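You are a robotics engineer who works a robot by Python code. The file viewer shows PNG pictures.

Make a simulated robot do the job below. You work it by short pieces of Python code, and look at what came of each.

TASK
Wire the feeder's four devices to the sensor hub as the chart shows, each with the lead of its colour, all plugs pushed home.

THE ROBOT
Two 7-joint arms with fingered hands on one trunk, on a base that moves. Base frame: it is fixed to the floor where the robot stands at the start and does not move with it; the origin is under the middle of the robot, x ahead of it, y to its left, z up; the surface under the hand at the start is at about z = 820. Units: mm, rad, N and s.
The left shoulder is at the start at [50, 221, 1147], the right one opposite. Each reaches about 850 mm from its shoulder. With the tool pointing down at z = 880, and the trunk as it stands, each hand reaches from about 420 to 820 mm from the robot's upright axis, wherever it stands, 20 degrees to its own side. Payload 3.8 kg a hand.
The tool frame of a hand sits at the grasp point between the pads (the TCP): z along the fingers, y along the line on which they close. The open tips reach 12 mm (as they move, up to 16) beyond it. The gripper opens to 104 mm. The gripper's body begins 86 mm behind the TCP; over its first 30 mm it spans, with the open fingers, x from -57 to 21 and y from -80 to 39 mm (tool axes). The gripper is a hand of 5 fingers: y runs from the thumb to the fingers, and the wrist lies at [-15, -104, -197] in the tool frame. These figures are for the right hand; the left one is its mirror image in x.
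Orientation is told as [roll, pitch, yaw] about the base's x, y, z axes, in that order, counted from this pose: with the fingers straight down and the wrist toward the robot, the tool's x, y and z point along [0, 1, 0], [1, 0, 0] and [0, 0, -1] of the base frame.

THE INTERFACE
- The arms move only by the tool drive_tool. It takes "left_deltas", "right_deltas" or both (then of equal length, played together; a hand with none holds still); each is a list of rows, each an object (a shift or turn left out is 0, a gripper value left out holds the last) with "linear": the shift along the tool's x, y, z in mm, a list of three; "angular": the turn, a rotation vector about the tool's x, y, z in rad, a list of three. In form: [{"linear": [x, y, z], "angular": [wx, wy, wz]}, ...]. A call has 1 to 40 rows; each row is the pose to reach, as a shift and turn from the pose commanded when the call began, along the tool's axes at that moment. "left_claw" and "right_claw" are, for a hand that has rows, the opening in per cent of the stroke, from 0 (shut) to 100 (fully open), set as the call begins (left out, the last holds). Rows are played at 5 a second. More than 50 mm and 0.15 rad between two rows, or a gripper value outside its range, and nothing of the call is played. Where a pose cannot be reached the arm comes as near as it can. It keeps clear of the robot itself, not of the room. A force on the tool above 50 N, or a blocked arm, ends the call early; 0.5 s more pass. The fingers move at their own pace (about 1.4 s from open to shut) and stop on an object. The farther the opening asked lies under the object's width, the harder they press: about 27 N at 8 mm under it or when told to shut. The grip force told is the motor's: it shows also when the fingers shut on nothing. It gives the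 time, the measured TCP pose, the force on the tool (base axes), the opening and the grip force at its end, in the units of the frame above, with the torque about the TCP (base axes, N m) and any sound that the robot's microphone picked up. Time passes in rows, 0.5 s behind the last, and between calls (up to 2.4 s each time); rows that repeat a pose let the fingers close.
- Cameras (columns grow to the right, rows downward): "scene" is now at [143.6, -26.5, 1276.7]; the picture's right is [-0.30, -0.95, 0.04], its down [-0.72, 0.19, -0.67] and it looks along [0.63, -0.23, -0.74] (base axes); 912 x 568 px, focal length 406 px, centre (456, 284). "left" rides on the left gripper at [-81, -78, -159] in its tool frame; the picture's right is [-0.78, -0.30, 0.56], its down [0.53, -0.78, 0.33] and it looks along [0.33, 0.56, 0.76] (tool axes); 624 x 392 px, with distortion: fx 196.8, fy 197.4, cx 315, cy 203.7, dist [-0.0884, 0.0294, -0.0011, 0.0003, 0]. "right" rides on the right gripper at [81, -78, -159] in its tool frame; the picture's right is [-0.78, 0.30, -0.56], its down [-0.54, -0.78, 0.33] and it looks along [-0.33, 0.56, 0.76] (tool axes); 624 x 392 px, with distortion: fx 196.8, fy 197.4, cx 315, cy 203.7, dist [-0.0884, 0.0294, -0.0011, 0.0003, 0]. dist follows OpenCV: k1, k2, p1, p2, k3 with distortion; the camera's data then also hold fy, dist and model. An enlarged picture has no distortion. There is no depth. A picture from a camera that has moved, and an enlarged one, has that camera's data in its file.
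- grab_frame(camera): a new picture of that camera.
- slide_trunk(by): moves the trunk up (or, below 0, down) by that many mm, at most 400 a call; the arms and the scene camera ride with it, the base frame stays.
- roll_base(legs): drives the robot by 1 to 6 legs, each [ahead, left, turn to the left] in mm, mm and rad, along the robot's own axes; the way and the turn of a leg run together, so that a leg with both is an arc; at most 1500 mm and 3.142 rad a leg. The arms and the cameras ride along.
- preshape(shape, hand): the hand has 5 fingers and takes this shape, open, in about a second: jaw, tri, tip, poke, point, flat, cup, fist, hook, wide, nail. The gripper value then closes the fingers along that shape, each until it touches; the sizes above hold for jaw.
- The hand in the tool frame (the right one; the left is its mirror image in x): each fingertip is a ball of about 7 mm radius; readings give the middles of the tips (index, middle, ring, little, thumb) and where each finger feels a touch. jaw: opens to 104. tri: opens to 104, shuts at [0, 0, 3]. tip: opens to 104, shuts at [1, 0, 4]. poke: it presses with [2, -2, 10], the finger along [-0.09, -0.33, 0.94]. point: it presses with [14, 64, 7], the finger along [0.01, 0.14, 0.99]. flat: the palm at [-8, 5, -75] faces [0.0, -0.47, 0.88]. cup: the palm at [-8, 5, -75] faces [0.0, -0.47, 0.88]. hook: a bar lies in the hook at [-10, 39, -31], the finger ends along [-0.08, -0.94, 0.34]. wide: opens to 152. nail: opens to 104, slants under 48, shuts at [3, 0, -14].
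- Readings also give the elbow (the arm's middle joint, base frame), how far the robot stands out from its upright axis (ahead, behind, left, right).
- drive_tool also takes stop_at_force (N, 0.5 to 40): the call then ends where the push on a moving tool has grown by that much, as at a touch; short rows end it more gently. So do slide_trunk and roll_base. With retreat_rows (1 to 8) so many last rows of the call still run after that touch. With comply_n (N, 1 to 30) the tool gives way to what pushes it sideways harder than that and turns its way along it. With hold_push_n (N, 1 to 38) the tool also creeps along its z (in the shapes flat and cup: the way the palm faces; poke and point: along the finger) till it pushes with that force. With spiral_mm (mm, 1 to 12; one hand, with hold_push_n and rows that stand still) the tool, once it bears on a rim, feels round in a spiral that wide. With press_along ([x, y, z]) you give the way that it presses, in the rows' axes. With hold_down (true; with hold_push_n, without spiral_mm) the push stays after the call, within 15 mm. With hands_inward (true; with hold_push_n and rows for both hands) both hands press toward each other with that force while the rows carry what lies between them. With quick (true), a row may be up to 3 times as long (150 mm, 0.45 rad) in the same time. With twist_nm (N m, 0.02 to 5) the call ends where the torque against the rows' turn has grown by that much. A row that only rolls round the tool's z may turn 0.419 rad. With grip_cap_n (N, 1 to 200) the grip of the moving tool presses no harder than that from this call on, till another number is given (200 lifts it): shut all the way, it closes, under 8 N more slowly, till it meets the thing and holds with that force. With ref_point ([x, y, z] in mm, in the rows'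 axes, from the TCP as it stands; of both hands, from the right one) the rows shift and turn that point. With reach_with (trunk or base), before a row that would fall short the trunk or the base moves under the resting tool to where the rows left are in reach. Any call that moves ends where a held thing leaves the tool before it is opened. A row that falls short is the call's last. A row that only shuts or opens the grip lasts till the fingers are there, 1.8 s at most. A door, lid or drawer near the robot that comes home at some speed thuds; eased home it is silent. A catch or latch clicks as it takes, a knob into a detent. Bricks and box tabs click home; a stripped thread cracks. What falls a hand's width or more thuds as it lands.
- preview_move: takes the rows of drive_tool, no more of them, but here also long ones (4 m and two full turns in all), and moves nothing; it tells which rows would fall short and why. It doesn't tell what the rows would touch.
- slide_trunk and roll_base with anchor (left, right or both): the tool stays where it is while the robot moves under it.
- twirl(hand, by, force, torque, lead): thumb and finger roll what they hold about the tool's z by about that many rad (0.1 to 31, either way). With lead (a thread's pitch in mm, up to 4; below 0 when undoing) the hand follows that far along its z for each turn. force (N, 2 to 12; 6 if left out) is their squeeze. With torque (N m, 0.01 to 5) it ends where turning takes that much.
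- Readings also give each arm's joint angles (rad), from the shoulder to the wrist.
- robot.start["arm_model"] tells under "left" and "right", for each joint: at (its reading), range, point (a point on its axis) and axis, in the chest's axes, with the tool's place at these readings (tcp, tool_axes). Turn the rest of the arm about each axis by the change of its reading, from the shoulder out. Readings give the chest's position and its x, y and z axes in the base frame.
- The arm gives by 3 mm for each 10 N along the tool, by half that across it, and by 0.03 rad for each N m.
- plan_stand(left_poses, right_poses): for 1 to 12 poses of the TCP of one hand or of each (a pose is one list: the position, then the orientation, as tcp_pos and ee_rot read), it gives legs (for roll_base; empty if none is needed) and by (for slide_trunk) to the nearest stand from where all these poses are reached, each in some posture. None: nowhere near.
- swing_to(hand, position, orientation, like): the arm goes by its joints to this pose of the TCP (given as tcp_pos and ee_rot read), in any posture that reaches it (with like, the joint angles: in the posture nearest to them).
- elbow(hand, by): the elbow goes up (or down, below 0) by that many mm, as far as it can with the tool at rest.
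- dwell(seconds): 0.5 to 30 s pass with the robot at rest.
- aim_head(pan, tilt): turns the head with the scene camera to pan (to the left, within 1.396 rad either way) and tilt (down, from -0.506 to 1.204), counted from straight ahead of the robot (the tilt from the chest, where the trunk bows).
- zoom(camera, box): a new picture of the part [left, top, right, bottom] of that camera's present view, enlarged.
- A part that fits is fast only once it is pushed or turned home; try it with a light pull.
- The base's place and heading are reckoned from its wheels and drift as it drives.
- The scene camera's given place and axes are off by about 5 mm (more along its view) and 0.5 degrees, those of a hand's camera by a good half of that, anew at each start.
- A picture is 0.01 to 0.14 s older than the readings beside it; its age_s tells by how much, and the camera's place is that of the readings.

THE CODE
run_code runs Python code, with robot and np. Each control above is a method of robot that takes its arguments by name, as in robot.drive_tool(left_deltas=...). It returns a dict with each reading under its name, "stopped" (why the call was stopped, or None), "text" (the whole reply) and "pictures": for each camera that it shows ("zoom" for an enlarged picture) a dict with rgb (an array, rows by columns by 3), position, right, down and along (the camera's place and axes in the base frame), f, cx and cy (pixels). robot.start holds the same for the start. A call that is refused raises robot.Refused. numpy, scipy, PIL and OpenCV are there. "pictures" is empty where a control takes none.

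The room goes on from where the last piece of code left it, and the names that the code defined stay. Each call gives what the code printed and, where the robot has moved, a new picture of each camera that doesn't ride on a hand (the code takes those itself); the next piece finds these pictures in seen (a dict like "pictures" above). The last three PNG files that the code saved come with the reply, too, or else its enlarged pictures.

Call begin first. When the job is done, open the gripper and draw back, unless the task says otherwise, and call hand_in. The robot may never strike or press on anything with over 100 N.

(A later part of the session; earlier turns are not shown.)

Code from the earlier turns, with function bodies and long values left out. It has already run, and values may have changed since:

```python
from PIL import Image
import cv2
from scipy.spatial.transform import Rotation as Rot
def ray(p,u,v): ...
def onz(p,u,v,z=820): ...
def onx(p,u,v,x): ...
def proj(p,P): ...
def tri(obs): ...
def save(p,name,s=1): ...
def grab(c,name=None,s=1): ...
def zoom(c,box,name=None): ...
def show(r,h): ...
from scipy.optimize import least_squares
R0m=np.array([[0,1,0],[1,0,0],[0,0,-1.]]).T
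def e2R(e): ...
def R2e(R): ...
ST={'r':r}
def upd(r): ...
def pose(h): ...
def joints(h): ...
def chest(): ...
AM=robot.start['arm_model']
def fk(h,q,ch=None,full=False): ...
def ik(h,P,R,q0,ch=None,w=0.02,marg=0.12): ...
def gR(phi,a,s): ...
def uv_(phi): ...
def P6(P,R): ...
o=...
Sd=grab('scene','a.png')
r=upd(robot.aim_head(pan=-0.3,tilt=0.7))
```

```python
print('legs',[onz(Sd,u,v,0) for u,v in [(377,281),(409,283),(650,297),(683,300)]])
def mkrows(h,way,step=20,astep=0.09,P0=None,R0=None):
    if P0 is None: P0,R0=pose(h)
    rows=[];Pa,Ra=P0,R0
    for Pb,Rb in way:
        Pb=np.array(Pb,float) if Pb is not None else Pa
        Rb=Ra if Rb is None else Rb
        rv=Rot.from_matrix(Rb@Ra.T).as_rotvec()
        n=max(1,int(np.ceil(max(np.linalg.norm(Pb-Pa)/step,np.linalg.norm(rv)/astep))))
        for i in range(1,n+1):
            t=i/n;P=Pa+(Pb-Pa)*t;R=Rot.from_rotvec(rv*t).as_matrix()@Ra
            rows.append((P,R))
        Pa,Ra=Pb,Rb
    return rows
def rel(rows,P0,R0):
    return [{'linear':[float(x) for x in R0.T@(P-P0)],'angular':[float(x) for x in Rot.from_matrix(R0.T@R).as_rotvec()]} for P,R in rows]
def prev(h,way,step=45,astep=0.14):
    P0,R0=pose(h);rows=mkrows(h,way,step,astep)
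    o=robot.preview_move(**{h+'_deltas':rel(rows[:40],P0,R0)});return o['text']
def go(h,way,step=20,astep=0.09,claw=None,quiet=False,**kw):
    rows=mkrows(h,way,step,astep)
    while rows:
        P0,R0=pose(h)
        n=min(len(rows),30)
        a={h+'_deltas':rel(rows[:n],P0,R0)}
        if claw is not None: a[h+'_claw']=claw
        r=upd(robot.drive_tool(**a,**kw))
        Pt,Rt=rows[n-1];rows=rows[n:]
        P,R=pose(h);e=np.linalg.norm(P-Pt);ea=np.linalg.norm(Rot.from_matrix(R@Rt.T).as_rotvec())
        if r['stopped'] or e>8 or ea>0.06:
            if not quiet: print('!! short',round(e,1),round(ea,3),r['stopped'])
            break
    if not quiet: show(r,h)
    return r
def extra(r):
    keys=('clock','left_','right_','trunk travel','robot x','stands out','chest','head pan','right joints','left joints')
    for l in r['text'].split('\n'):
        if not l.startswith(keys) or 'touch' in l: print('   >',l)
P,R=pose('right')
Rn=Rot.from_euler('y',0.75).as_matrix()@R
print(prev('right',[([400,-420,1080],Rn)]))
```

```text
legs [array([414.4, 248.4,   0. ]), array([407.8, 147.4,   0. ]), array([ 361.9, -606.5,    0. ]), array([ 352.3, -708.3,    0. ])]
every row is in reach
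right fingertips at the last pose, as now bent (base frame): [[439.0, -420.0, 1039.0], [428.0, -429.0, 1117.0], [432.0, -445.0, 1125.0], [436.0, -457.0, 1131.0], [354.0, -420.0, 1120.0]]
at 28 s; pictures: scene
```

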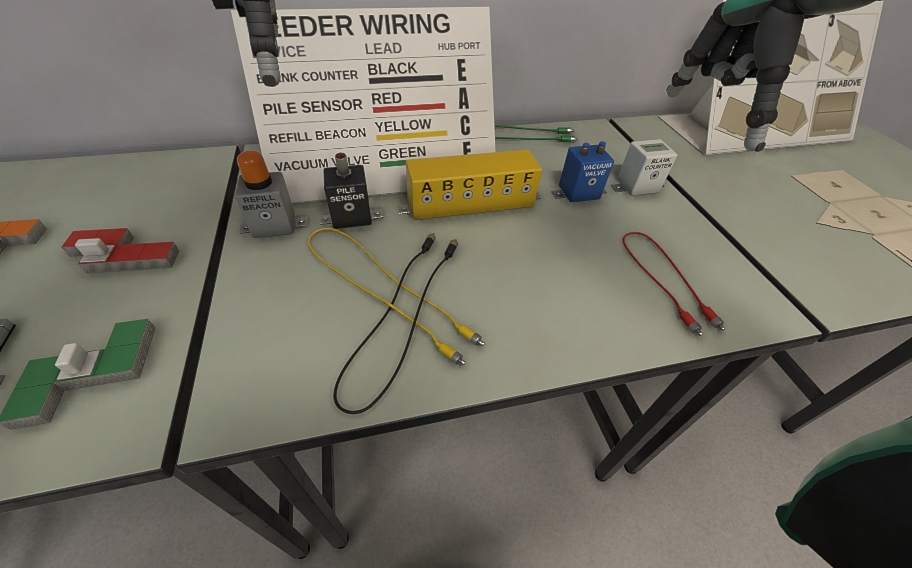

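```python
Rn=gR(0,-30,-1)
print(prev('right',[([330,-330,1060],Rn)]))
r=go('right',[([330,-330,1060],Rn)],step=25,astep=0.1)
Rb=grab('right','a.png',1.5);print(Rb['position'],Rb['along'])
print(r['right_joint angles'],r['chest position'],r['stands out'])
```

```text
every row is in reach
right fingertips at the last pose, as now bent (base frame): [[328.0, -273.0, 1057.0], [361.0, -334.0, 1096.0], [378.0, -337.0, 1095.0], [392.0, -338.0, 1095.0], [328.0, -390.0, 1058.0]]
right tcp [ 328.9 -328.9 1059.4] rot [29.7  0.  90.1] F [-0.8  0.7 -0.5] M [-0.01, -0.03, -0.02] open 97.3 gf 0.1 stopped None
[ 338.3 -407.8 1237.5] [-0.1  0.6 -0.8]
[1.07, 1.312, -0.597, 1.719, 2.337, -2.012, -0.724] [10.3, 0.1, 1149.6] [636.0, 316.0, 373.0, 566.0]
at 34 s; pictures: scene, a.png
```

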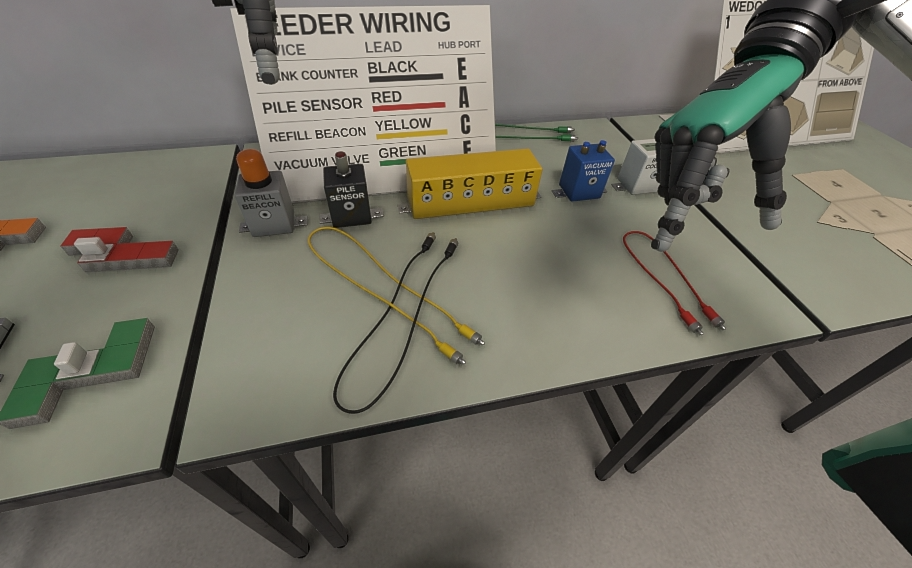

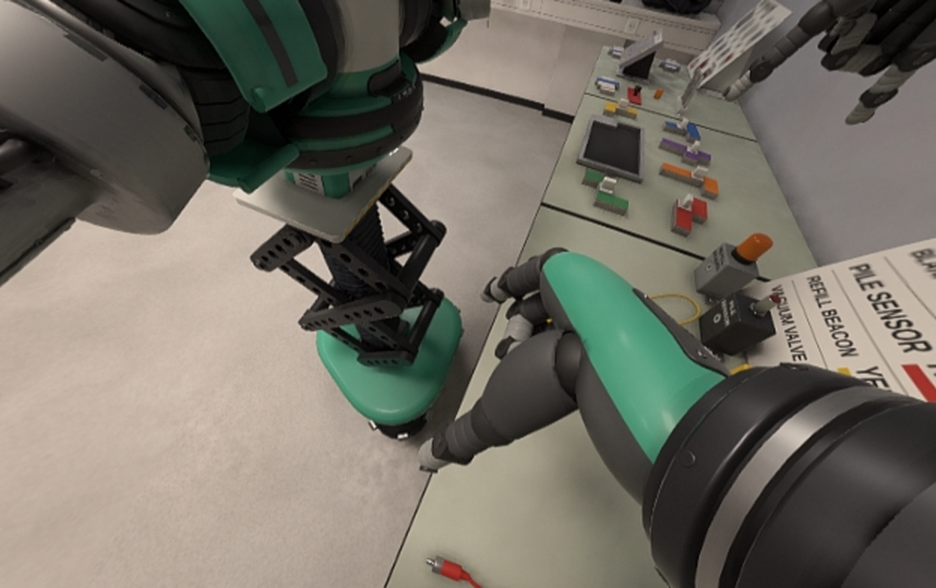

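```python
for z in [0,100,200]:
    print(z,[onz(Rb,u/1.5,v/1.5,z) for u,v in [(400,435),(425,420),(395,420),(462,330),(445,385),(320,340)]])
for z in [700,750,800,850]:
    print(z,[onz(Rb,u/1.5,v/1.5,z) for u,v in [(411,153),(340,240),(237,199)]])
for z in [500,600]: print(z,onz(Rb,445/1.5,230/1.5,z),onz(Rb,405/1.5,300/1.5,z))
for z in [900,950]: print(z,onz(Rb,423/1.5,100/1.5,z))
zoom('right',[130,60,350,310],'a.png')
```

```text
0 [array([ 121.1, -254.4,    0. ]), array([ 191.3, -169.1,    0. ]), array([  78.9, -208.7,    0. ]), array([200.2, 275.6,   0. ]), array([217. ,  -5.6,   0. ]), array([-389.9,   -4.4,    0. ])]
100 [array([ 138.7, -266.8,  100. ]), array([ 203.2, -188.4,  100. ]), array([  99.9, -224.8,  100. ]), array([211.4, 220.3, 100. ]), array([226.8, -38.1, 100. ]), array([-331.,  -37.,  100.])]
200 [array([ 156.2, -279.2,  200. ]), array([ 215. , -207.7,  200. ]), array([ 120.8, -240.9,  200. ]), array([222.6, 165.1, 200. ]), array([236.6, -70.6, 200. ]), array([-272.2,  -69.6,  200. ])]
700 [array([-99.1, 470.3, 700. ]), array([-88.7,  22.5, 700. ]), array([-434.7,   55.3,  700. ])]
750 [array([-58.4, 388.6, 750. ]), array([-48.9, -17.5, 750. ]), array([-362.8,   12.2,  750. ])]
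800 [array([-17.8, 306.9, 800. ]), array([ -9.2, -57.5, 800. ]), array([-290.9,  -30.9,  800. ])]
850 [array([ 22.9, 225.2, 850. ]), array([ 30.5, -97.6, 850. ]), array([-219.,  -74.,  850.])]
500 [ 66.8 369.  500. ] [ 63.2  36.  500. ]
600 [103.6 263.6 600. ] [100.5 -24.2 600. ]
900 [-21.6 406.1 900. ]
950 [ 31.7 285.5 950. ]
at 36 s; pictures: a.png
```

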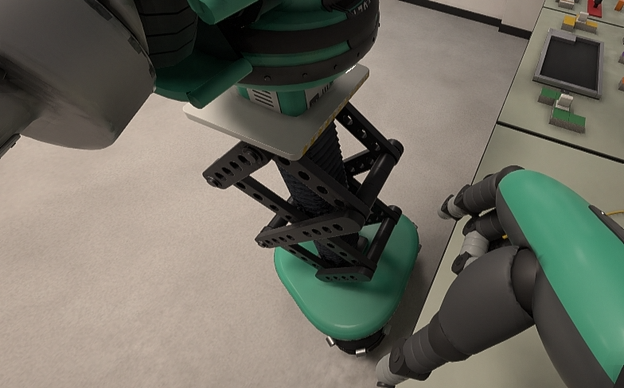

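```python
r=go('right',[([430,-300,1060],gR(-10,38,-1))],step=25,astep=0.1,claw=30)
print(joints('right').round(2).tolist(),r['right_elbow'])
r=upd(robot.roll_base(legs=[[90,-100,0]]));print(r['robot x, y, heading'],r['stopped'])
r=upd(robot.aim_head(pan=-0.15,tilt=0.8))
S1=grab('scene')
uv=proj(S1,[620,-165,827])
Zb=zoom('scene',[uv[0]-76,uv[1]-47,uv[0]+76,uv[1]+48],'a.png')
Rb=grab('right','b.png',1.5)
```

```text
right tcp [ 431.4 -299.8 1060.5] rot [-37.9   0.   79.7] F [ 0.1 -0.2 -0.1] M [-0.03, 0.03, 0.03] open 32.2 gf 0.1 stopped None
[1.06, 1.93, -0.75, 2.29, 2.17, -0.73, -1.31] [-7.3, -501.1, 1214.7]
[90.9, -98.8, 0.004] None
at 43 s; pictures: scene, a.png, b.png
```

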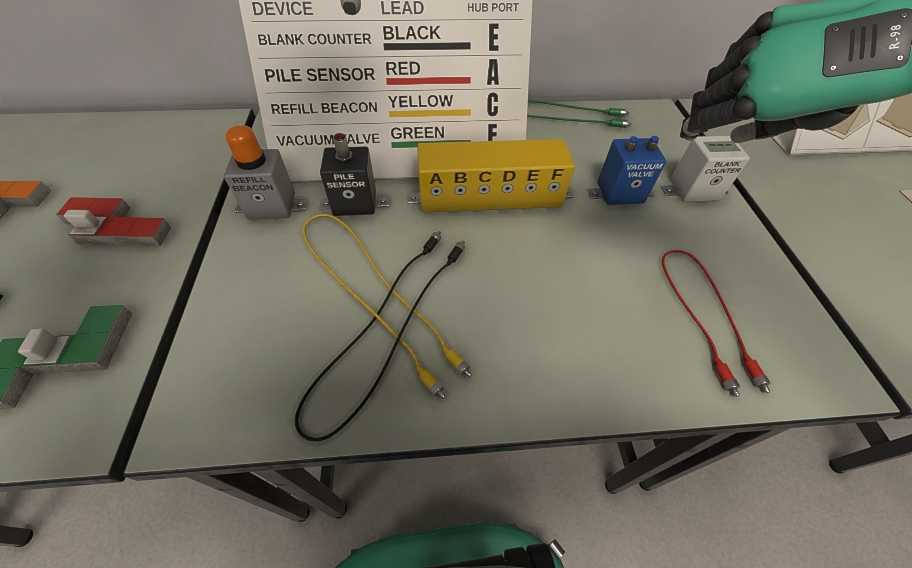

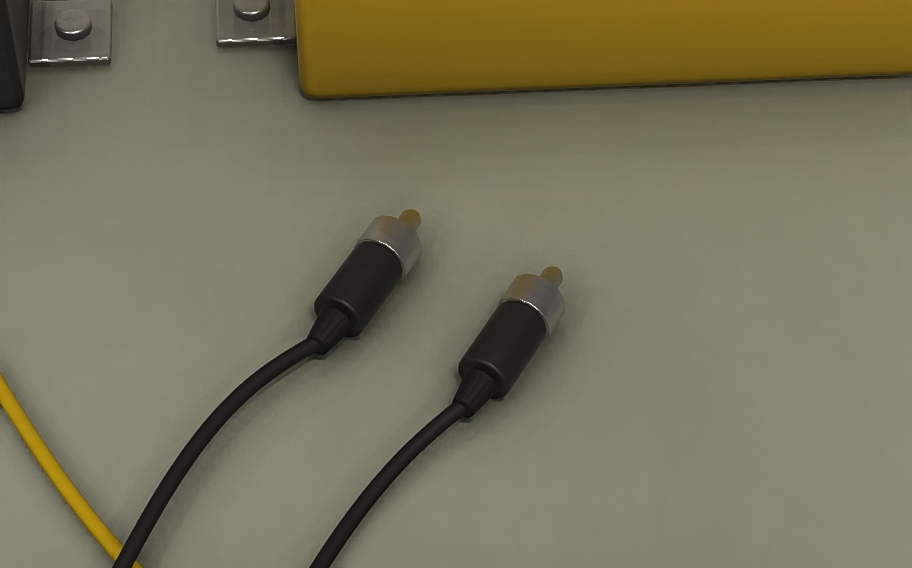

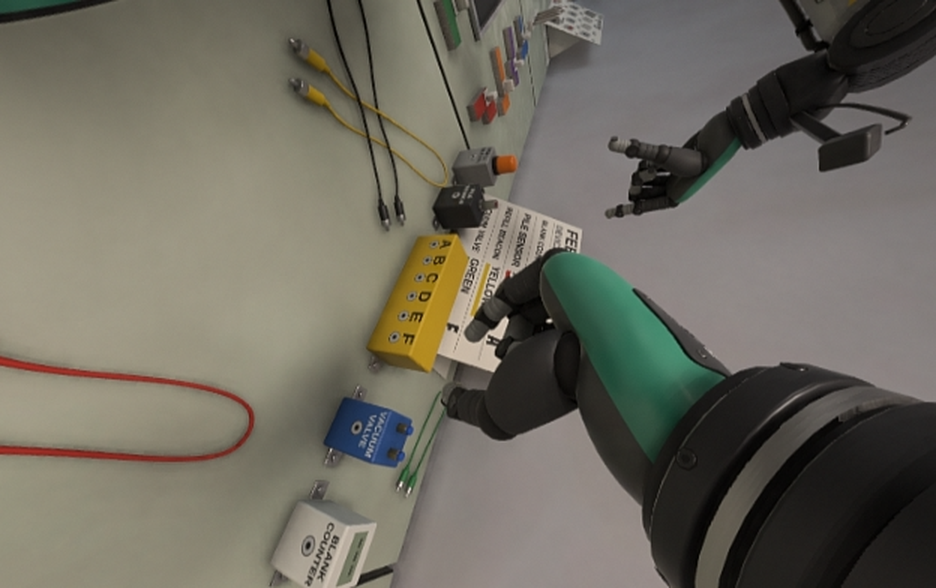

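```python
from PIL import ImageDraw
def projN(p,Ps):
    d=np.array(Ps,float)-np.array(p['position'])
    c=np.stack([d@p['right'],d@p['down'],d@p['along']],-1)
    x=c[...,0]/c[...,2];y=c[...,1]/c[...,2]
    if p.get('dist') is not None:
        k1,k2,p1,p2,k3=p['dist'];r2=x*x+y*y;f=1+k1*r2+k2*r2*r2+k3*r2**3
        x,y=x*f+2*p1*x*y+p2*(r2+2*x*x),y*f+p1*(r2+2*y*y)+2*p2*x*y
    return np.stack([p['cx']+p['f']*x,p['cy']+p.get('fy',p['f'])*y],-1)
def ortho(p,c,half=45,z=827,n=600,name=None,grid=10,marks=()):
    s=n/(2*half);ii,jj=np.mgrid[0:n,0:n]
    Ps=np.stack([c[0]+half-ii/s,c[1]+half-jj/s,np.full((n,n),z)],-1)
    m=projN(p,Ps).astype(np.float32)
    im=Image.fromarray(cv2.remap(p['rgb'],m[...,0],m[...,1],cv2.INTER_CUBIC));d=ImageDraw.Draw(im)
    for x in np.arange(np.ceil((c[0]-half)/grid)*grid,c[0]+half,grid):
        i=(c[0]+half-x)*s;d.text((2,i-5),str(int(x)),fill=(255,255,255))
        for y in np.arange(np.ceil((c[1]-half)/grid)*grid,c[1]+half,grid):
            j=(c[1]+half-y)*s;d.ellipse([j-1,i-1,j+1,i+1],fill=(0,255,255))
    for y in np.arange(np.ceil((c[1]-half)/grid)*grid,c[1]+half,grid):
        d.text(((c[1]+half-y)*s-10,2),str(int(y)),fill=(255,255,255))
    if name: im.save(name)
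    return im
def look(cam,P,half=45,name=None):
    p=grab(cam);uv=proj(p,P);H,W=p['rgb'].shape[:2]
    d=np.array(P)-p['position'];dep=d@p['along']
    hh=max(half*p['f']/dep*np.linalg.norm(d)/dep,H/12);hw=hh*W/H
    hh=min(hh,H/2);hw=min(hw,W/2)
    u=np.clip(uv[0],hw,W-hw);v=np.clip(uv[1],hh,H-hh)
    return zoom(cam,[u-hw,v-hh,u+hw,v+hh],name)
def upright(p,P,half=45,W=800,H=600,up=(0,0,1)):
    o=np.array(p['position']);a=np.array(P,float)-o;D=np.linalg.norm(a);a/=D
    rt=np.cross(a,up);rt/=np.linalg.norm(rt);dn=np.cross(a,rt);f=H/2/half*D
    q=dict(position=o,right=rt,down=dn,along=a,f=f,cx=W/2,cy=H/2)
    ii,jj=np.mgrid[0:H,0:W]
    Ps=o+a*D+((jj-W/2)/f*D)[...,None]*rt+((ii-H/2)/f*D)[...,None]*dn
    m=projN(p,Ps).astype(np.float32)
    q['rgb']=cv2.remap(p['rgb'],m[...,0],m[...,1],cv2.INTER_CUBIC);return q
def plugwire(tip,u):
    u=np.array(u,float);u/=np.linalg.norm(u);a=np.cross(u,[0.01,0.02,1]);a/=np.linalg.norm(a);b=np.cross(u,a)
    t=np.linspace(0,2*np.pi,33);L=[]
    for d,r_ in [(2.5,2.5),(PIN,7),(PIN+10,7),(PIN+31,6.5)]:
        L.append(tip-u*d+r_*(np.cos(t)[:,None]*a+np.sin(t)[:,None]*b))
    L.append(np.array([tip,tip-u*(PIN+41)]));return L
PIN=10
def draw(p,name,lines=(),pts=(),gain=1.0):
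    im=Image.fromarray(np.clip(p['rgb']*gain,0,255).astype(np.uint8));d=ImageDraw.Draw(im)
    for l in lines: d.line([tuple(x) for x in projN(p,l)],fill=(0,255,255),width=1)
    for P in pts:
        u,v=projN(p,P);d.line([u-6,v,u+6,v],fill=(255,0,255));d.line([u,v-6,u,v+6],fill=(255,0,255))
    im.save(name)
def tips(h):
    P,R=pose(h);t=np.array(ST['r'][h+'_fingertips']);return P+t@R.T
a_=onz(Zb,553,275,827);b_=onz(Zb,464,408,827);print(a_,b_,np.degrees(np.arctan2(*(a_-b_)[1::-1])))
u=(a_-b_)/np.linalg.norm(a_-b_);G=a_-u*(PIN-2.5+21);print(G)
phi=np.degrees(np.arctan2(u[1],u[0]))
Rg=gR(phi,38,-1)
def tcp_for(G,R): return np.array(G)-R@np.array([0,0,3.2])
r=go('right',[([540,-240,1000],Rg),(tcp_for(G+[0,0,45],Rg),Rg)],claw=28)
Z1=upright(look('right',G,60),G+[0,0,20],60);draw(Z1,'a.png',plugwire(a_+u*2.5,u),tips('right')[[0,4]])
Z2=upright(look('scene',G,60),G+[0,0,20],60);draw(Z2,'b.png',plugwire(a_+u*2.5,u),tips('right')[[0,4]])
print(joints('right').round(2).tolist(),r['right_elbow'])
```

```text
[ 619.8 -188.7  827. ] [ 581.4 -161.5  827. ] -35.257342499981
[ 596.5 -172.2  827. ]
right tcp [ 595.1 -172.4  876.4] rot [-38.   -0.1  54.7] F [-0.6  0.4 -0.3] M [-0.01, -0.02, 0.0] open 29.4 gf 0.0 stopped None
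[0.8, 0.67, -0.98, 2.15, 0.26, -1.29, -0.0] [299.5, -477.3, 963.7]
at 47 s; pictures: scene, a.png, b.png
```

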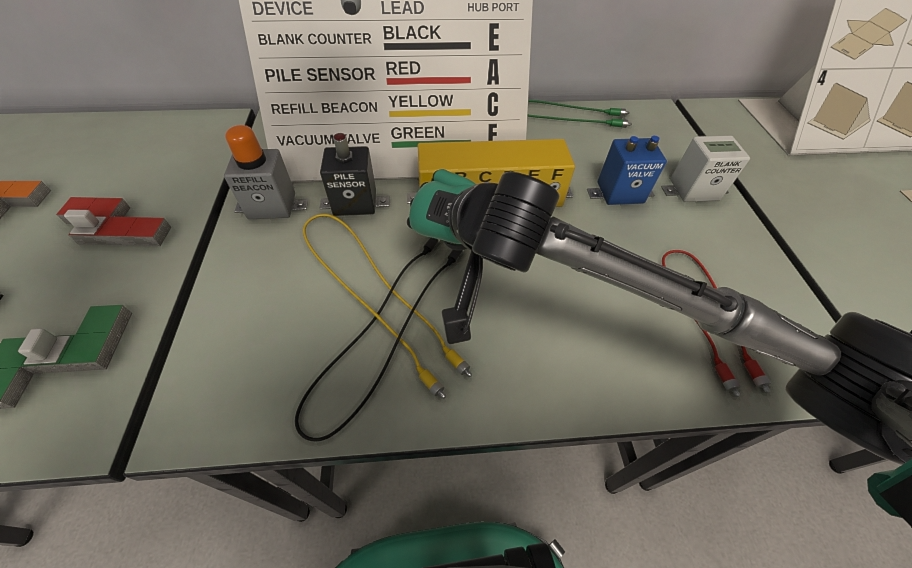

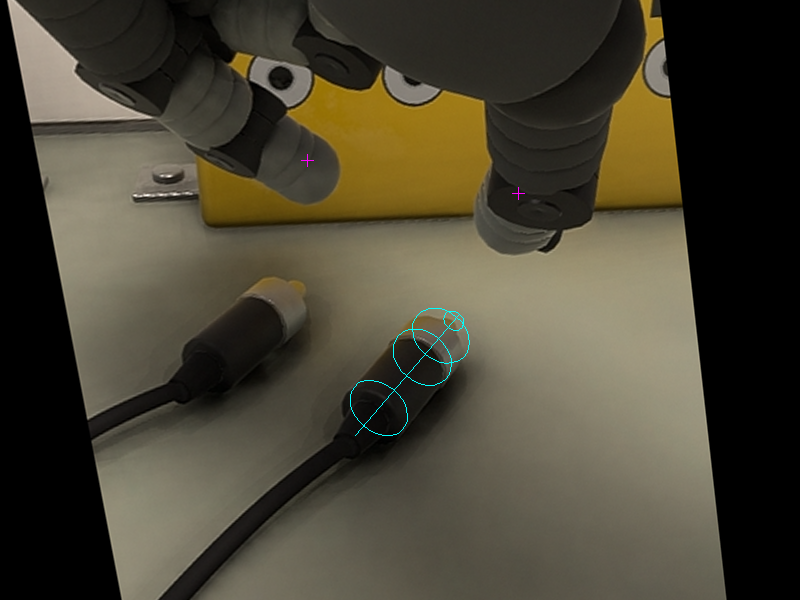

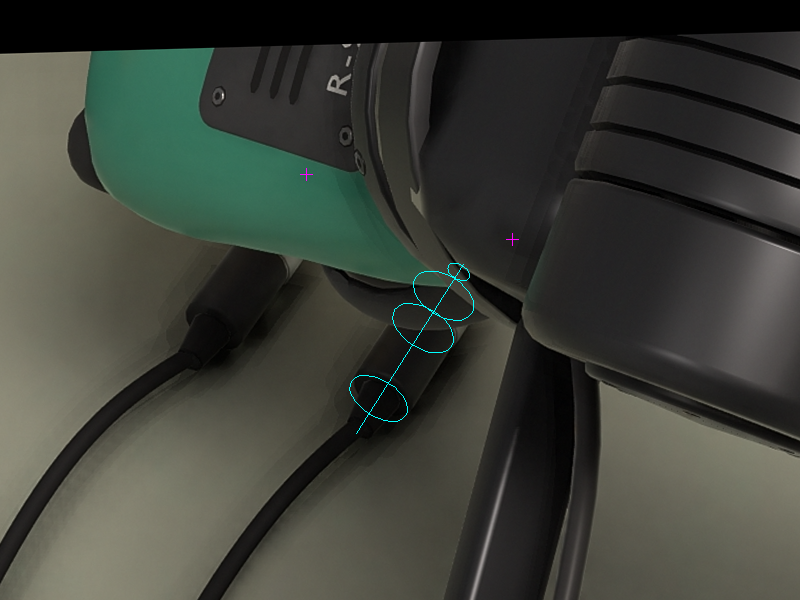

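```python
r=upd(robot.elbow(hand='right',by=90));print(r['right_elbow'])
G=G+[-0.5,0.7,0]
r=go('right',[(tcp_for(G+[0,0,18],Rg),Rg)],claw=26,step=10)
r=go('right',[(tcp_for(G+[0,0,-6],Rg),Rg)],step=2,stop_at_force=3);extra(r)
print(tips('right')[[0,4]],r['right_elbow'])
Z1=upright(look('right',G,50),G+[0,0,5],40);draw(Z1,'a.png',plugwire(a_+u*2.5,u),tips('right')[[0,4]],1.5)
```

```text
[343.9, -506.5, 1057.4]
right tcp [ 593.5 -168.8  846.9] rot [-38.   -0.1  54.7] F [-0.4  0.2 -0.2] M [-0.02, 0.0, 0.02] open 29.1 gf 0.1 stopped None
!! short 6.6 0.006 stopped in row 10 (right hand): the force on the tool changed by as much as was asked; the commanded pose now lies on the row's line, as far along as the tool got
right tcp [ 594.4 -169.7  830.1] rot [-37.8   0.3  54.8] F [-0.1  1.  -0.2] M [0.0, -0.01, -0.02] open 27.0 gf 6.6 stopped stopped in row 10 (right hand): the force on the tool changed by as much as was asked; the commanded pose now lies on the row's line, as far along as the tool got
   > right_touch: [[3.6, 9.8, 5.7], -, -, -, [3.1, -11.7, 5.8]]
   > stopped in row 10 (right hand): the force on the tool changed by as much as was asked; the commanded pose now lies on the row's line, as far along as the tool got
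[[ 603.4 -158.6  827.2]
 [ 586.  -181.4  829.1]] [341.3, -498.6, 1037.9]
at 52 s; pictures: scene, a.png
```

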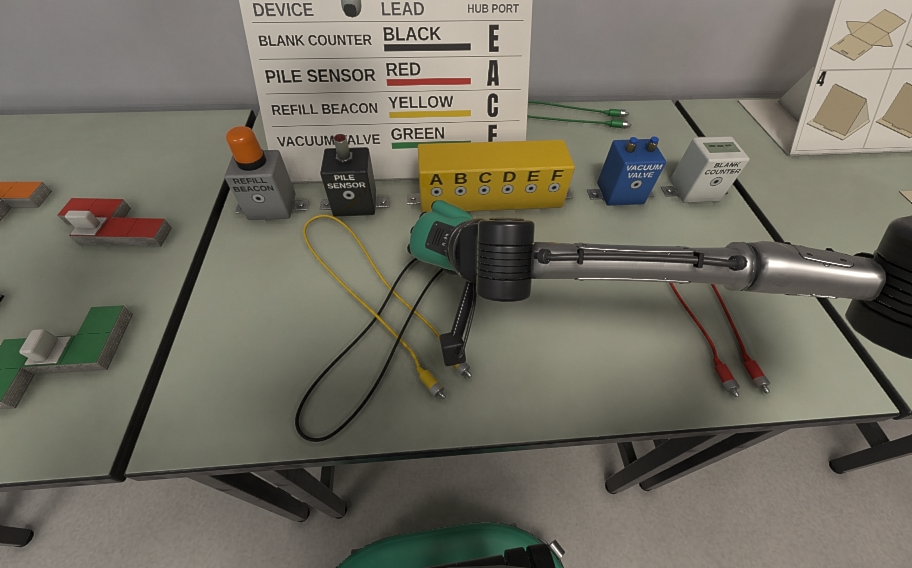

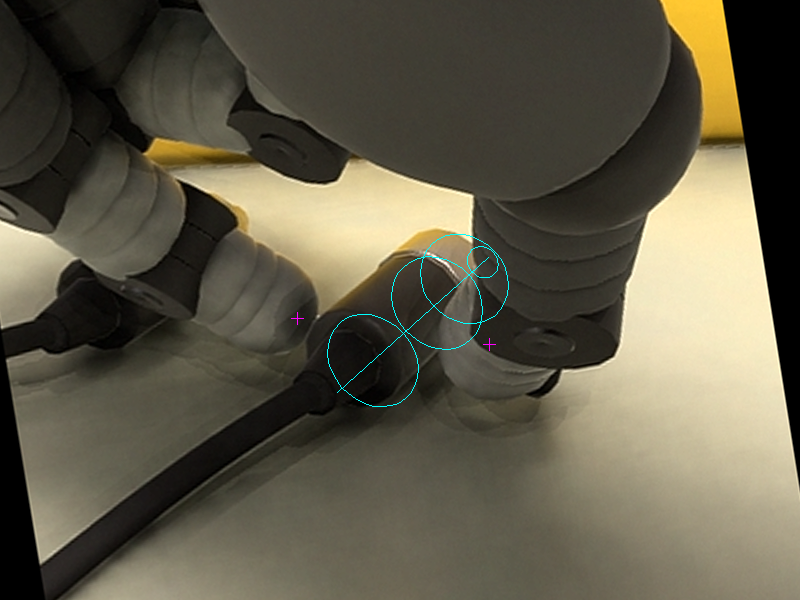

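```python
print(r['text'])
r=upd(robot.dwell(seconds=0.5));print(r['right_fingertips'],r['right_opening'],r.get('right_touch'),r['right_mean force'],r['right_gripper_force'])
Z2=upright(look('left',G,60),G,60);draw(Z2,'b.png',plugwire(a_+u*2.5,u),tips('right')[[0,4]],1.3)
```

```text
clock: 51.9
left_tcp_pos: [656.1, -82.3, 1145.9]
left_ee_rot: [0.001, 0.0, 0.0]
left_wrist_force: [-0.1, 1.1, -0.1]
left_moment: [0.02, 0.01, -0.01]
left_opening: 102.6
left_gripper_force: 0.0
left_shape: tip
left_fingertips: [[0.2, 56.7, 2.5], [8.3, -3.8, -46.5], [24.9, -6.7, -54.9], [36.7, -7.9, -61.2], [-0.4, -60.4, 2.1]]
left_joint angles: [1.913, 0.365, -1.253, 1.491, -1.998, 1.674, -2.107]
left_elbow: [410.3, 201.0, 1210.5]
right_tcp_pos: [594.4, -169.7, 830.1]
right_ee_rot: [-0.66, 0.005, 0.956]
right_wrist_force: [-0.1, 1.0, -0.2]
right_moment: [0.0, -0.01, -0.02]
right_opening: 27.0
right_gripper_force: 6.6
right_shape: tip
right_fingertips: [[1.0, 14.3, 2.8], [-8.6, -3.4, -50.8], [-25.8, -6.9, -57.2], [-36.7, -8.1, -63.6], [0.7, -14.4, 0.8]]
right_touch: [[3.6, 9.8, 5.7], -, -, -, [3.1, -11.7, 5.8]]
right_joint angles: [1.22, 0.768, -1.532, 2.084, 0.267, -1.122, 0.387]
right_elbow: [341.3, -498.6, 1037.9]
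right joints allow a turn about the tool's z of: [2.443, -3.84]
trunk travel left (down, up): [-225.0, 231.0]
robot x, y, heading: [91.0, -98.8, 0.004]
stands out: [636.0, 386.0, 373.0, 462.0]
chest position: [98.6, -98.1, 1152.3]
chest axes: [[0.99, 0.0002, -0.1413], [-0.0002, 1.0, 0.0], [0.1413, 0.0, 0.99]]
head pan, tilt: [-0.15, 0.798]
stopped in row 10 (right hand): the force on the tool changed by as much as was asked; the commanded pose now lies on the row's line, as far along as the tool got
[[-0.2, 17.8, 3.8], [-8.5, -3.9, -53.6], [-25.4, -7.1, -59.7], [-36.4, -6.4, -65.3], [-0.2, -18.7, 2.9]] 22.3 [[2.0, 19.5, 12.1], None, None, None, None] [-0.29, -0.31, 0.78] 0.2
at 52 s; pictures: scene, b.png
```

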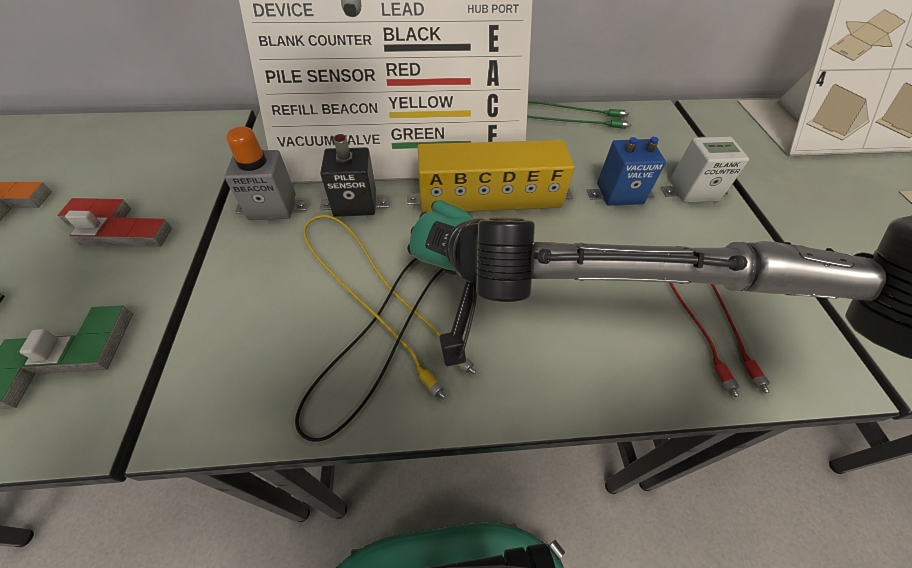

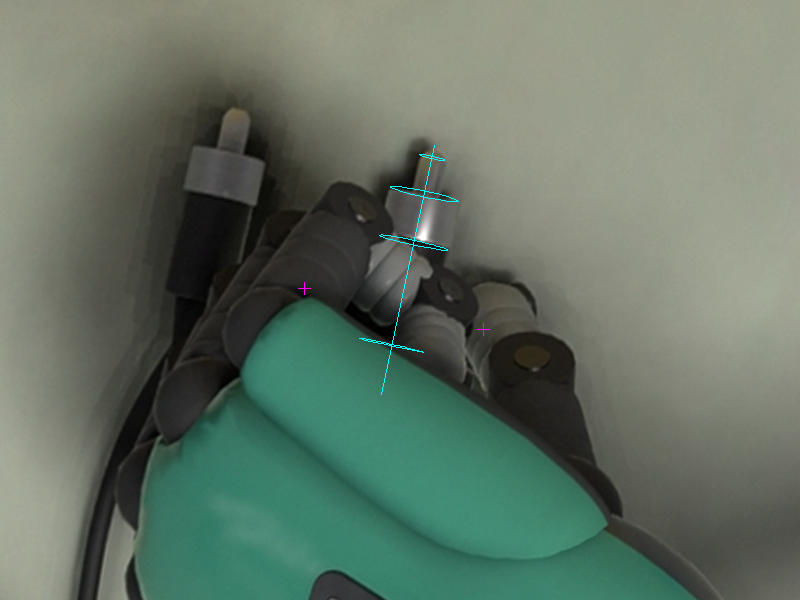

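```python
def st(h):
    r=ST['r'];t=np.array(r[h+'_fingertips'])
    print('   tips',t[0],t[4],'touch',r.get(h+'_touch'),'open',r[h+'_opening'],'gf',r[h+'_gripper_force'])
def hold(h,n=6,claw=None,**kw):
    a={h+'_deltas':[{}]*n}
    if claw is not None: a[h+'_claw']=claw
    return upd(robot.drive_tool(**a,**kw))
r=hold('right',8,0);show(r,'right');st('right');extra(r)
P,R=pose('right')
r=go('right',[(P+[0,0,30],R)],step=6);st('right')
P,R=pose('right');Gc=P+R@[0,0,3.2]
Z1=upright(look('right',Gc,50),Gc,40);draw(Z1,'a.png',plugwire(Gc+u*31,u),tips('right')[[0,4]],1.5)
Z2=upright(look('left',Gc,60),Gc,50);draw(Z2,'b.png',plugwire(Gc+u*31,u),tips('right')[[0,4]],1.3)
```

```text
right tcp [ 593.  -169.8  833. ] rot [-37.9   0.2  54.8] F [0.2 1.2 3.7] M [-0.03, -0.02, 0.01] open 8.0 gf 27.5 stopped None
   tips [ 1.  10.8  3.7] [ -1.1 -10.1   2. ] touch [[1.2, 6.6, 4.3], None, None, None, [0.7, -5.5, 3.7]] open 8.0 gf 27.5
   > right_touch: [[1.2, 6.6, 4.3], -, -, -, [0.7, -5.5, 3.7]]
right tcp [ 594.9 -170.1  862. ] rot [-37.9   0.2  54.8] F [-0.1  0.5  0.2] M [-0.03, -0.05, 0.03] open 8.8 gf 12.5 stopped None
   tips [ 2. 12.  4.] [  0.1 -10.8   2.2] touch [[3.1, 6.8, 4.7], None, None, None, [1.9, -6.7, 4.2]] open 8.8 gf 12.5
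at 59 s; pictures: scene, a.png, b.png
```

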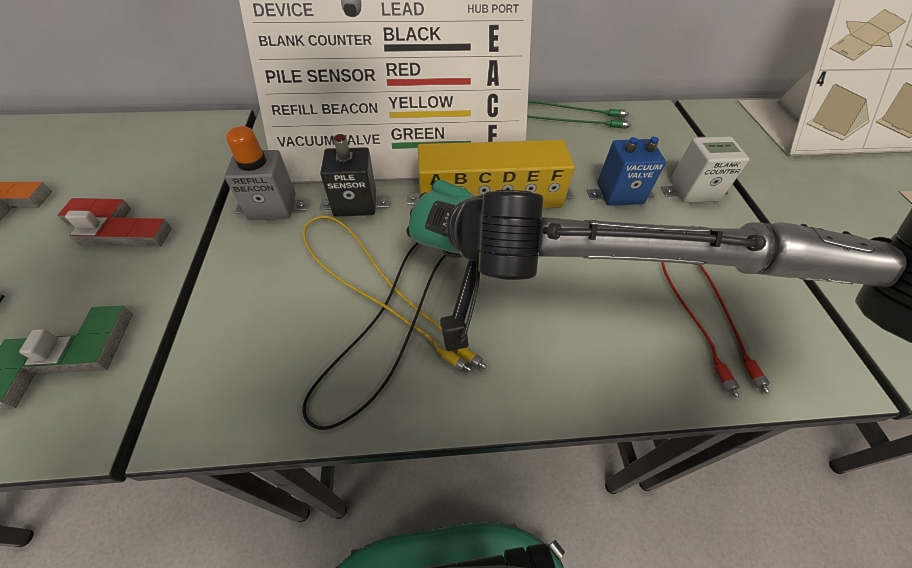

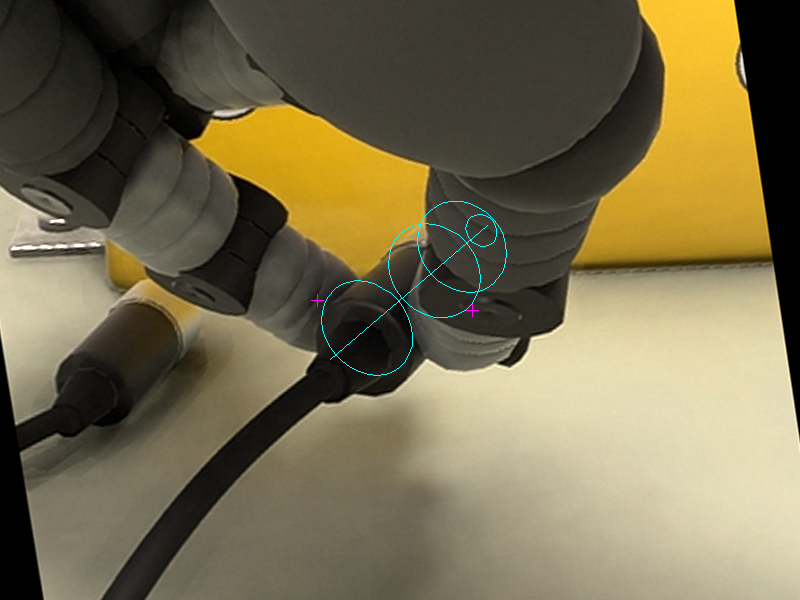

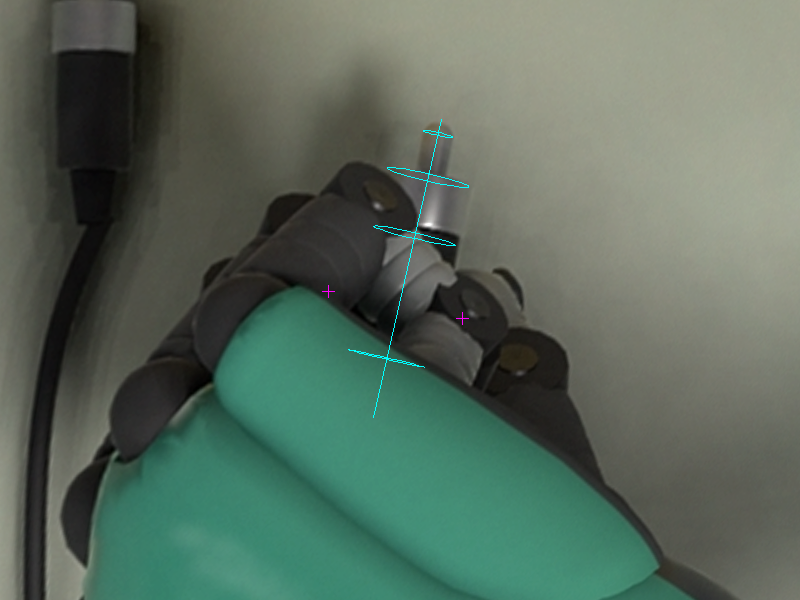

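```python
RL=e2R([0,0,-1.0])
print(prev('left',[([520,250,1150],RL)]))
r=go('left',[([520,250,1150],RL)],step=30,astep=0.1)
way=[([560,-150,960],gR(-35,45,-1)),([480,-90,1120],gR(-20,65,-1))]
print(prev('right',way))
r=go('right',way,step=15);st('right')
r=upd(robot.aim_head(pan=0,tilt=0.7))
grab('left','a.png',1.5)
```

```text
left hand would fall short: row 6, 7, 8 (row 6: joint 7 at its end (1 is at the shoulder); short by 39.0 mm and 0.105 rad; another posture of the arm reaches the last pose; with reach_with the robot looks for a place from which the rows are in reach)
left fingertips at the last pose, as now bent (base frame): [[551.0, 203.0, 1147.0], [526.0, 259.0, 1197.0], [538.0, 270.0, 1205.0], [546.0, 277.0, 1211.0], [488.0, 301.0, 1148.0]]
!! short 128.0 0.357 None
left tcp [ 567.3  131.1 1150.6] rot [  0.    0.  -36.8] F [-0.5  0.  -0.6] M [0.02, 0.03, -0.02] open 102.6 gf 0.1 stopped None
every row is in reach
right fingertips at the last pose, as now bent (base frame): [[487.0, -79.0, 1116.0], [433.0, -75.0, 1153.0], [432.0, -77.0, 1170.0], [433.0, -78.0, 1183.0], [478.0, -101.0, 1117.0]]
right tcp [ 480.5  -88.3 1118.8] rot [-64.9   0.2  69.9] F [ 0.3 -0.4 -0.9] M [-0.03, 0.0, -0.01] open 9.2 gf 12.6 stopped None
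   tips [ 2. 12.  4.] [  1.8 -10.9   2.2] touch [[3.2, 6.7, 5.1], None, None, None, [1.9, -6.1, 4.2]] open 9.2 gf 12.6
at 70 s; pictures: scene, a.png
```

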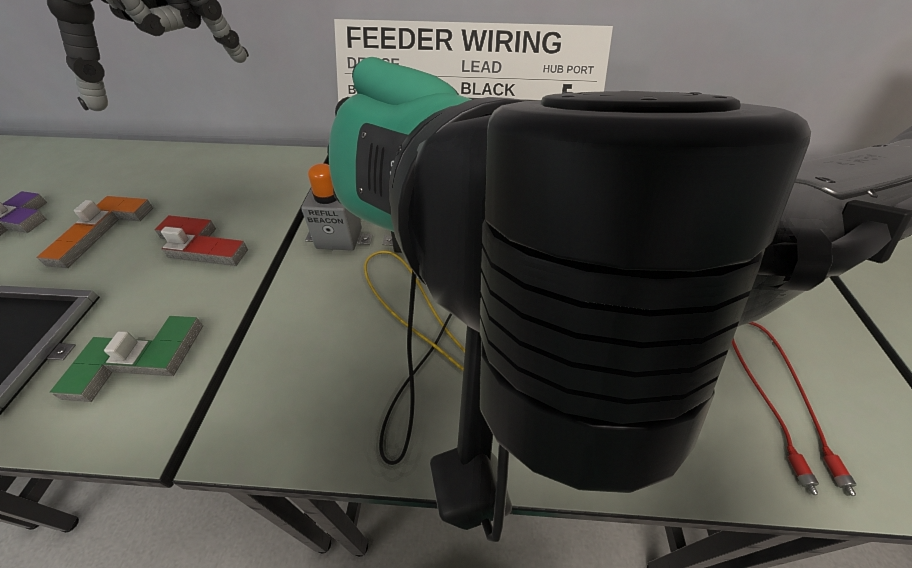

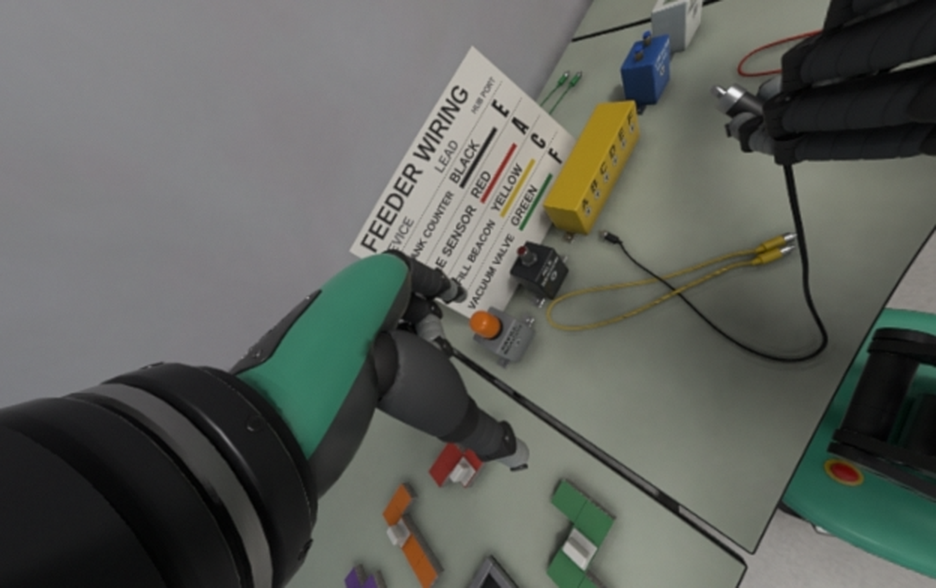

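```python
def fl(q): return np.round(q,2).tolist()
P,R=pose('left')
r=go('left',[([520,300,1150],e2R([0,0,-0.3]))],step=30,astep=0.1)
q=joints('left');print(fl(q))
q2=q.copy();q2[4]+=np.pi;q2[5]*=-1;q2[6]+=np.pi
qs,e,ea=ik('left',np.array([520,260,1150.]),RL,q2);print(fl(qs),e,ea)
way=[([470,-60,1250],gR(-20,80,-1)),([470,-60,1400],gR(-20,100,-1)),([470,-60,1480],gR(-20,110,-1))]
print(prev('right',way));print(fl(joints('right')))
```

```text
!! short 95.1 0.179 None
left tcp [ 544.7  208.2 1147.2] rot [ -0.3   0.  -27.4] F [ 0.   0.7 -0.4] M [-0.02, -0.02, 0.02] open 102.6 gf 0.0 stopped None
[1.27, 1.24, -0.44, 1.92, -1.54, 1.64, -3.01]
[1.19, 1.25, -0.32, 1.69, 1.88, -1.79, -0.5] 0.011030472496858906 8.66150349065234e-05
right hand would fall short: row 2, 3, 4, 5, 6, 7, 8, 9 (row 2: the arm would meet the robot's body; short by 17.0 mm and 0.035 rad; another posture of the arm reaches the last pose; with reach_with the robot looks for a place from which the rows are in reach)
right fingertips at the last pose, as now bent (base frame): [[476.0, -50.0, 1480.0], [412.0, -42.0, 1469.0], [400.0, -40.0, 1482.0], [392.0, -38.0, 1491.0], [467.0, -71.0, 1480.0]]
[1.71, 0.46, -1.29, 2.51, 0.55, -1.77, 0.17]
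at 71 s; pictures: scene
```

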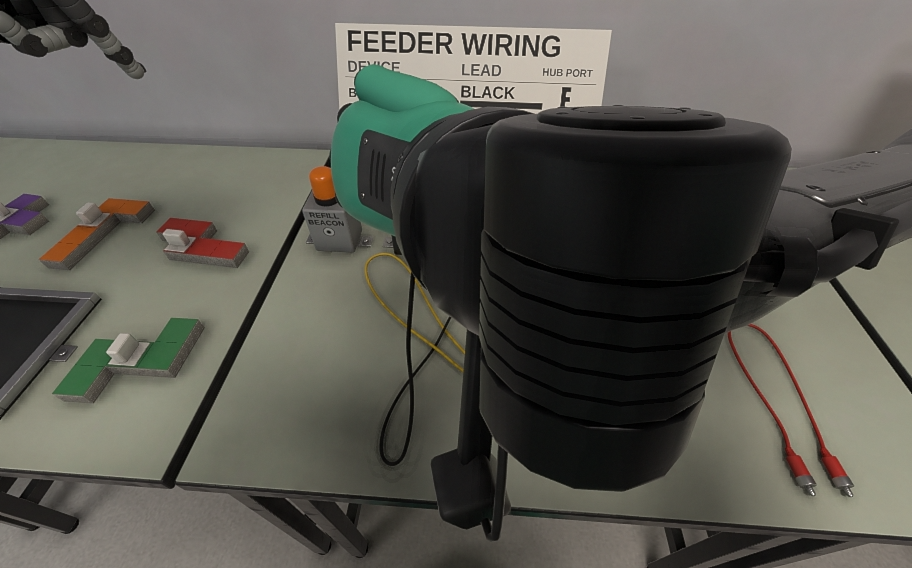

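```python
def swing(h,P,R,like=None):
    a=dict(hand=h,position=[float(x) for x in P],orientation=[float(x) for x in R2e(R)])
    if like is not None: a['like']=[float(x) for x in like]
    r=upd(robot.swing_to(**a));show(r,h);print('   q',fl(joints(h)),'elbow',r[h+'_elbow']);return r
def safe(h,way,**kw):
    t=prev(h,way)
    if not t.startswith('every row'): print(t);raise SystemExit('not in reach')
    r=go(h,way,**kw);print('   q',fl(joints(h)),'elbow',r[h+'_elbow']);return r
r=safe('right',[([490,-100,1150],gR(35,75,-1))],step=15,astep=0.08);st('right')
qs,e,ea=ik('left',np.array([540,330,1150.]),RL,qs);print(fl(qs),e,ea)
swing('left',[540,330,1150],RL,qs)
print(prev('right',[([470,-60,1300],gR(35,90,-1)),([450,-40,1480],gR(35,110,-1))]))
grab('left','a.png',1.5)
```

```text
right hand would fall short: row 1, 2, 3, 4, 5, 6, 7, 8 (row 1: joint 4 at its end (1 is at the shoulder); short by 5.0 mm and 0.122 rad; another posture of the arm reaches the last pose; with reach_with the robot looks for a place from which the rows are in reach)
right fingertips at the last pose, as now bent (base frame): [[485.0, -89.0, 1148.0], [446.0, -134.0, 1175.0], [445.0, -137.0, 1192.0], [444.0, -139.0, 1205.0], [497.0, -109.0, 1149.0]]
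Traceback (most recent call last):
  File "code19", line 10, in <module>
    r=safe('right',[([490,-100,1150],gR(35,75,-1))],step=15,astep=0.08);st('right')
  File "code19", line 8, in safe
    if not t.startswith('every row'): print(t);raise SystemExit('not in reach')
                                               ^^^^^^^^^^^^^^^^^^^^^^^^^^^^^^^^
SystemExit: not in reach
at 71 s; pictures: scene
```

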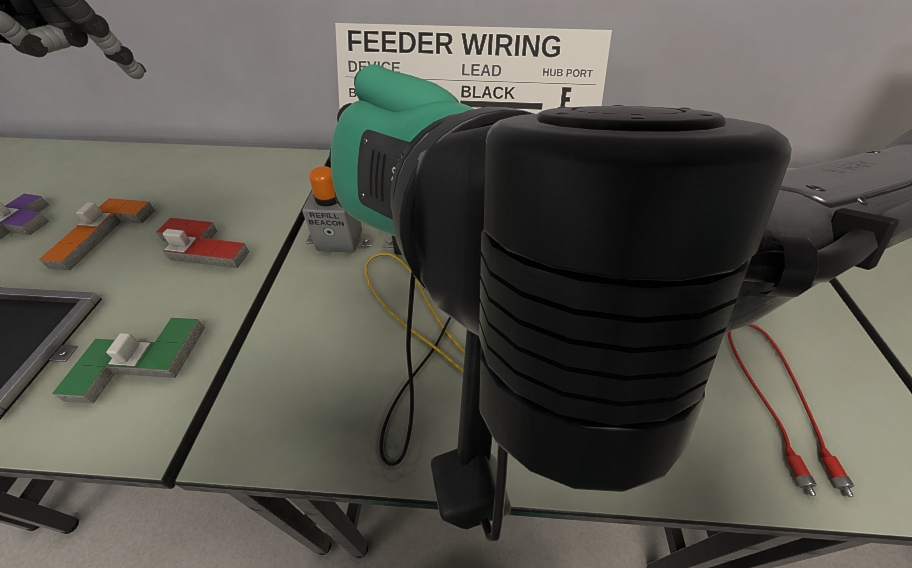

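```python
r=safe('right',[([540,-80,1130],gR(-10,65,-1)),([530,-70,1160],gR(45,75,-1))],step=15,astep=0.08);st('right')
qs,e,ea=ik('left',np.array([540,330,1150.]),RL,qs);print(fl(qs),e,ea)
swing('left',[540,330,1150],RL,qs)
print(prev('right',[([490,-40,1300],gR(55,90,-1)),([470,-30,1480],gR(55,110,-1))]))
grab('left','a.png',1.5)
```

```text
right tcp [ 529.3  -70.6 1162.7] rot [-75.2   0.1 135.2] F [-0.4 -0.2 -0.1] M [0.0, 0.03, -0.02] open 9.3 gf 12.3 stopped None
   q [1.43, 0.97, -1.01, 2.16, 2.12, -0.64, -1.89] elbow [319.0, -544.8, 1110.2]
   tips [ 2.6 11.   4.6] [  2.4 -11.6   2.3] touch [[3.0, 5.8, 4.0], None, None, None, [2.8, -6.2, 3.7]] open 9.3 gf 12.3
[1.33, 1.22, -0.41, 1.41, 1.81, -1.89, -0.72] 0.01726452496766153 0.00010309648337911404
left tcp [ 541.3  328.9 1150.8] rot [  0.    0.  -57.4] F [-0.5  0.5  0.8] M [-0.02, -0.01, 0.0] open 102.5 gf 0.0 stopped None
   q [1.54, 1.32, -0.75, 1.42, 1.94, -1.78, -0.75] elbow [229.7, 398.9, 1156.1]
every row is in reach
right fingertips at the last pose, as now bent (base frame): [[463.0, -19.0, 1479.0], [438.0, -78.0, 1468.0], [433.0, -89.0, 1481.0], [429.0, -97.0, 1490.0], [481.0, -32.0, 1479.0]]
at 81 s; pictures: scene, a.png
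```

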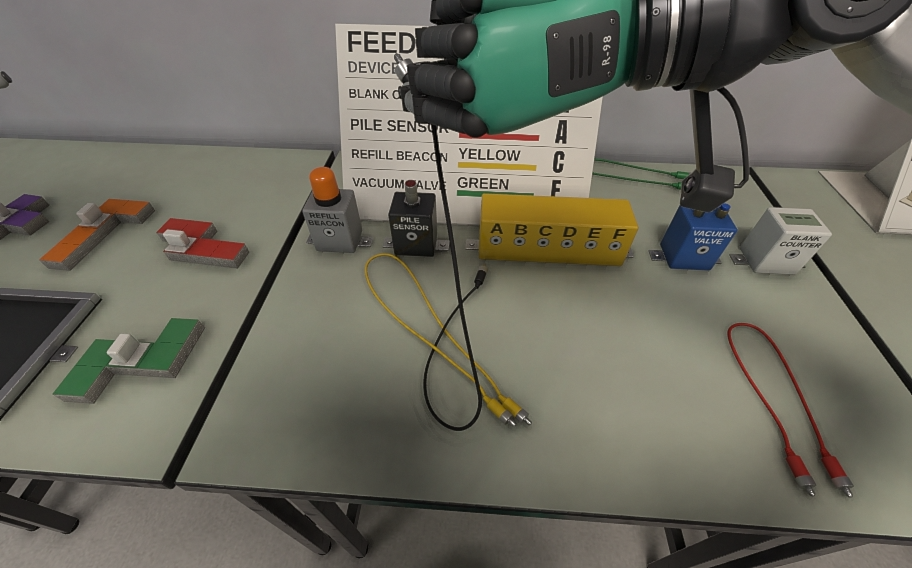

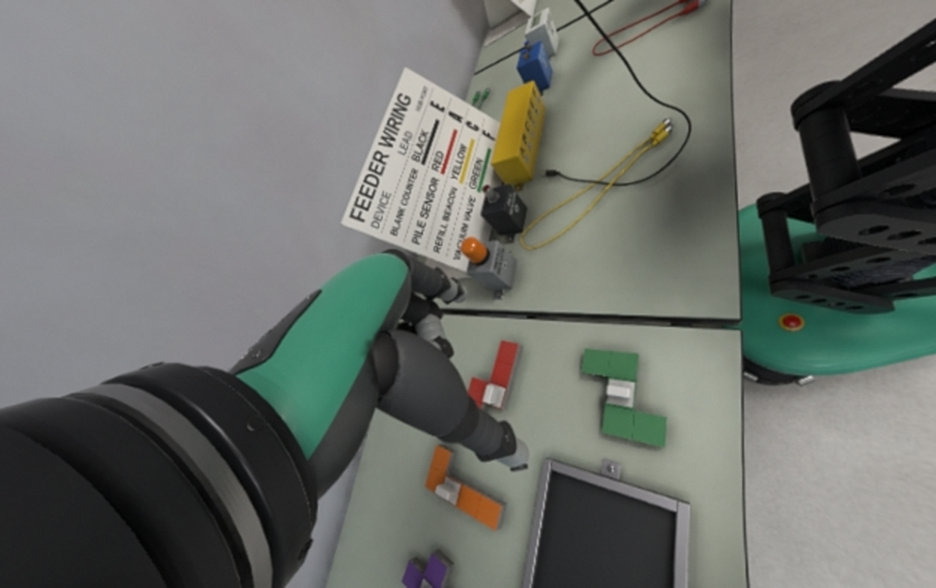

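```python
r=safe('right',[([480,-20,1300],gR(50,90,-1)),([460,0,1400],gR(55,100,-1))],step=12,astep=0.08);st('right')
zoom('scene',[300,220,620,480],'a.png')
```

```text
right tcp [ 460.     0.7 1399.2] rot [-99.8   0.1 145. ] F [-0.4  0.4  0. ] M [-0.03, -0.02, -0.02] open 8.9 gf 12.0 stopped None
   q [1.73, 0.61, -0.83, 1.98, 2.14, -0.54, -1.84] elbow [387.2, -471.1, 1169.5]
   tips [ 0.9 10.2  3.1] [ -0.7 -11.7   3.1] touch [[1.0, 6.5, 4.5], None, None, None, [1.3, -6.3, 4.6]] open 8.9 gf 12.0
at 86 s; pictures: scene, a.png
```

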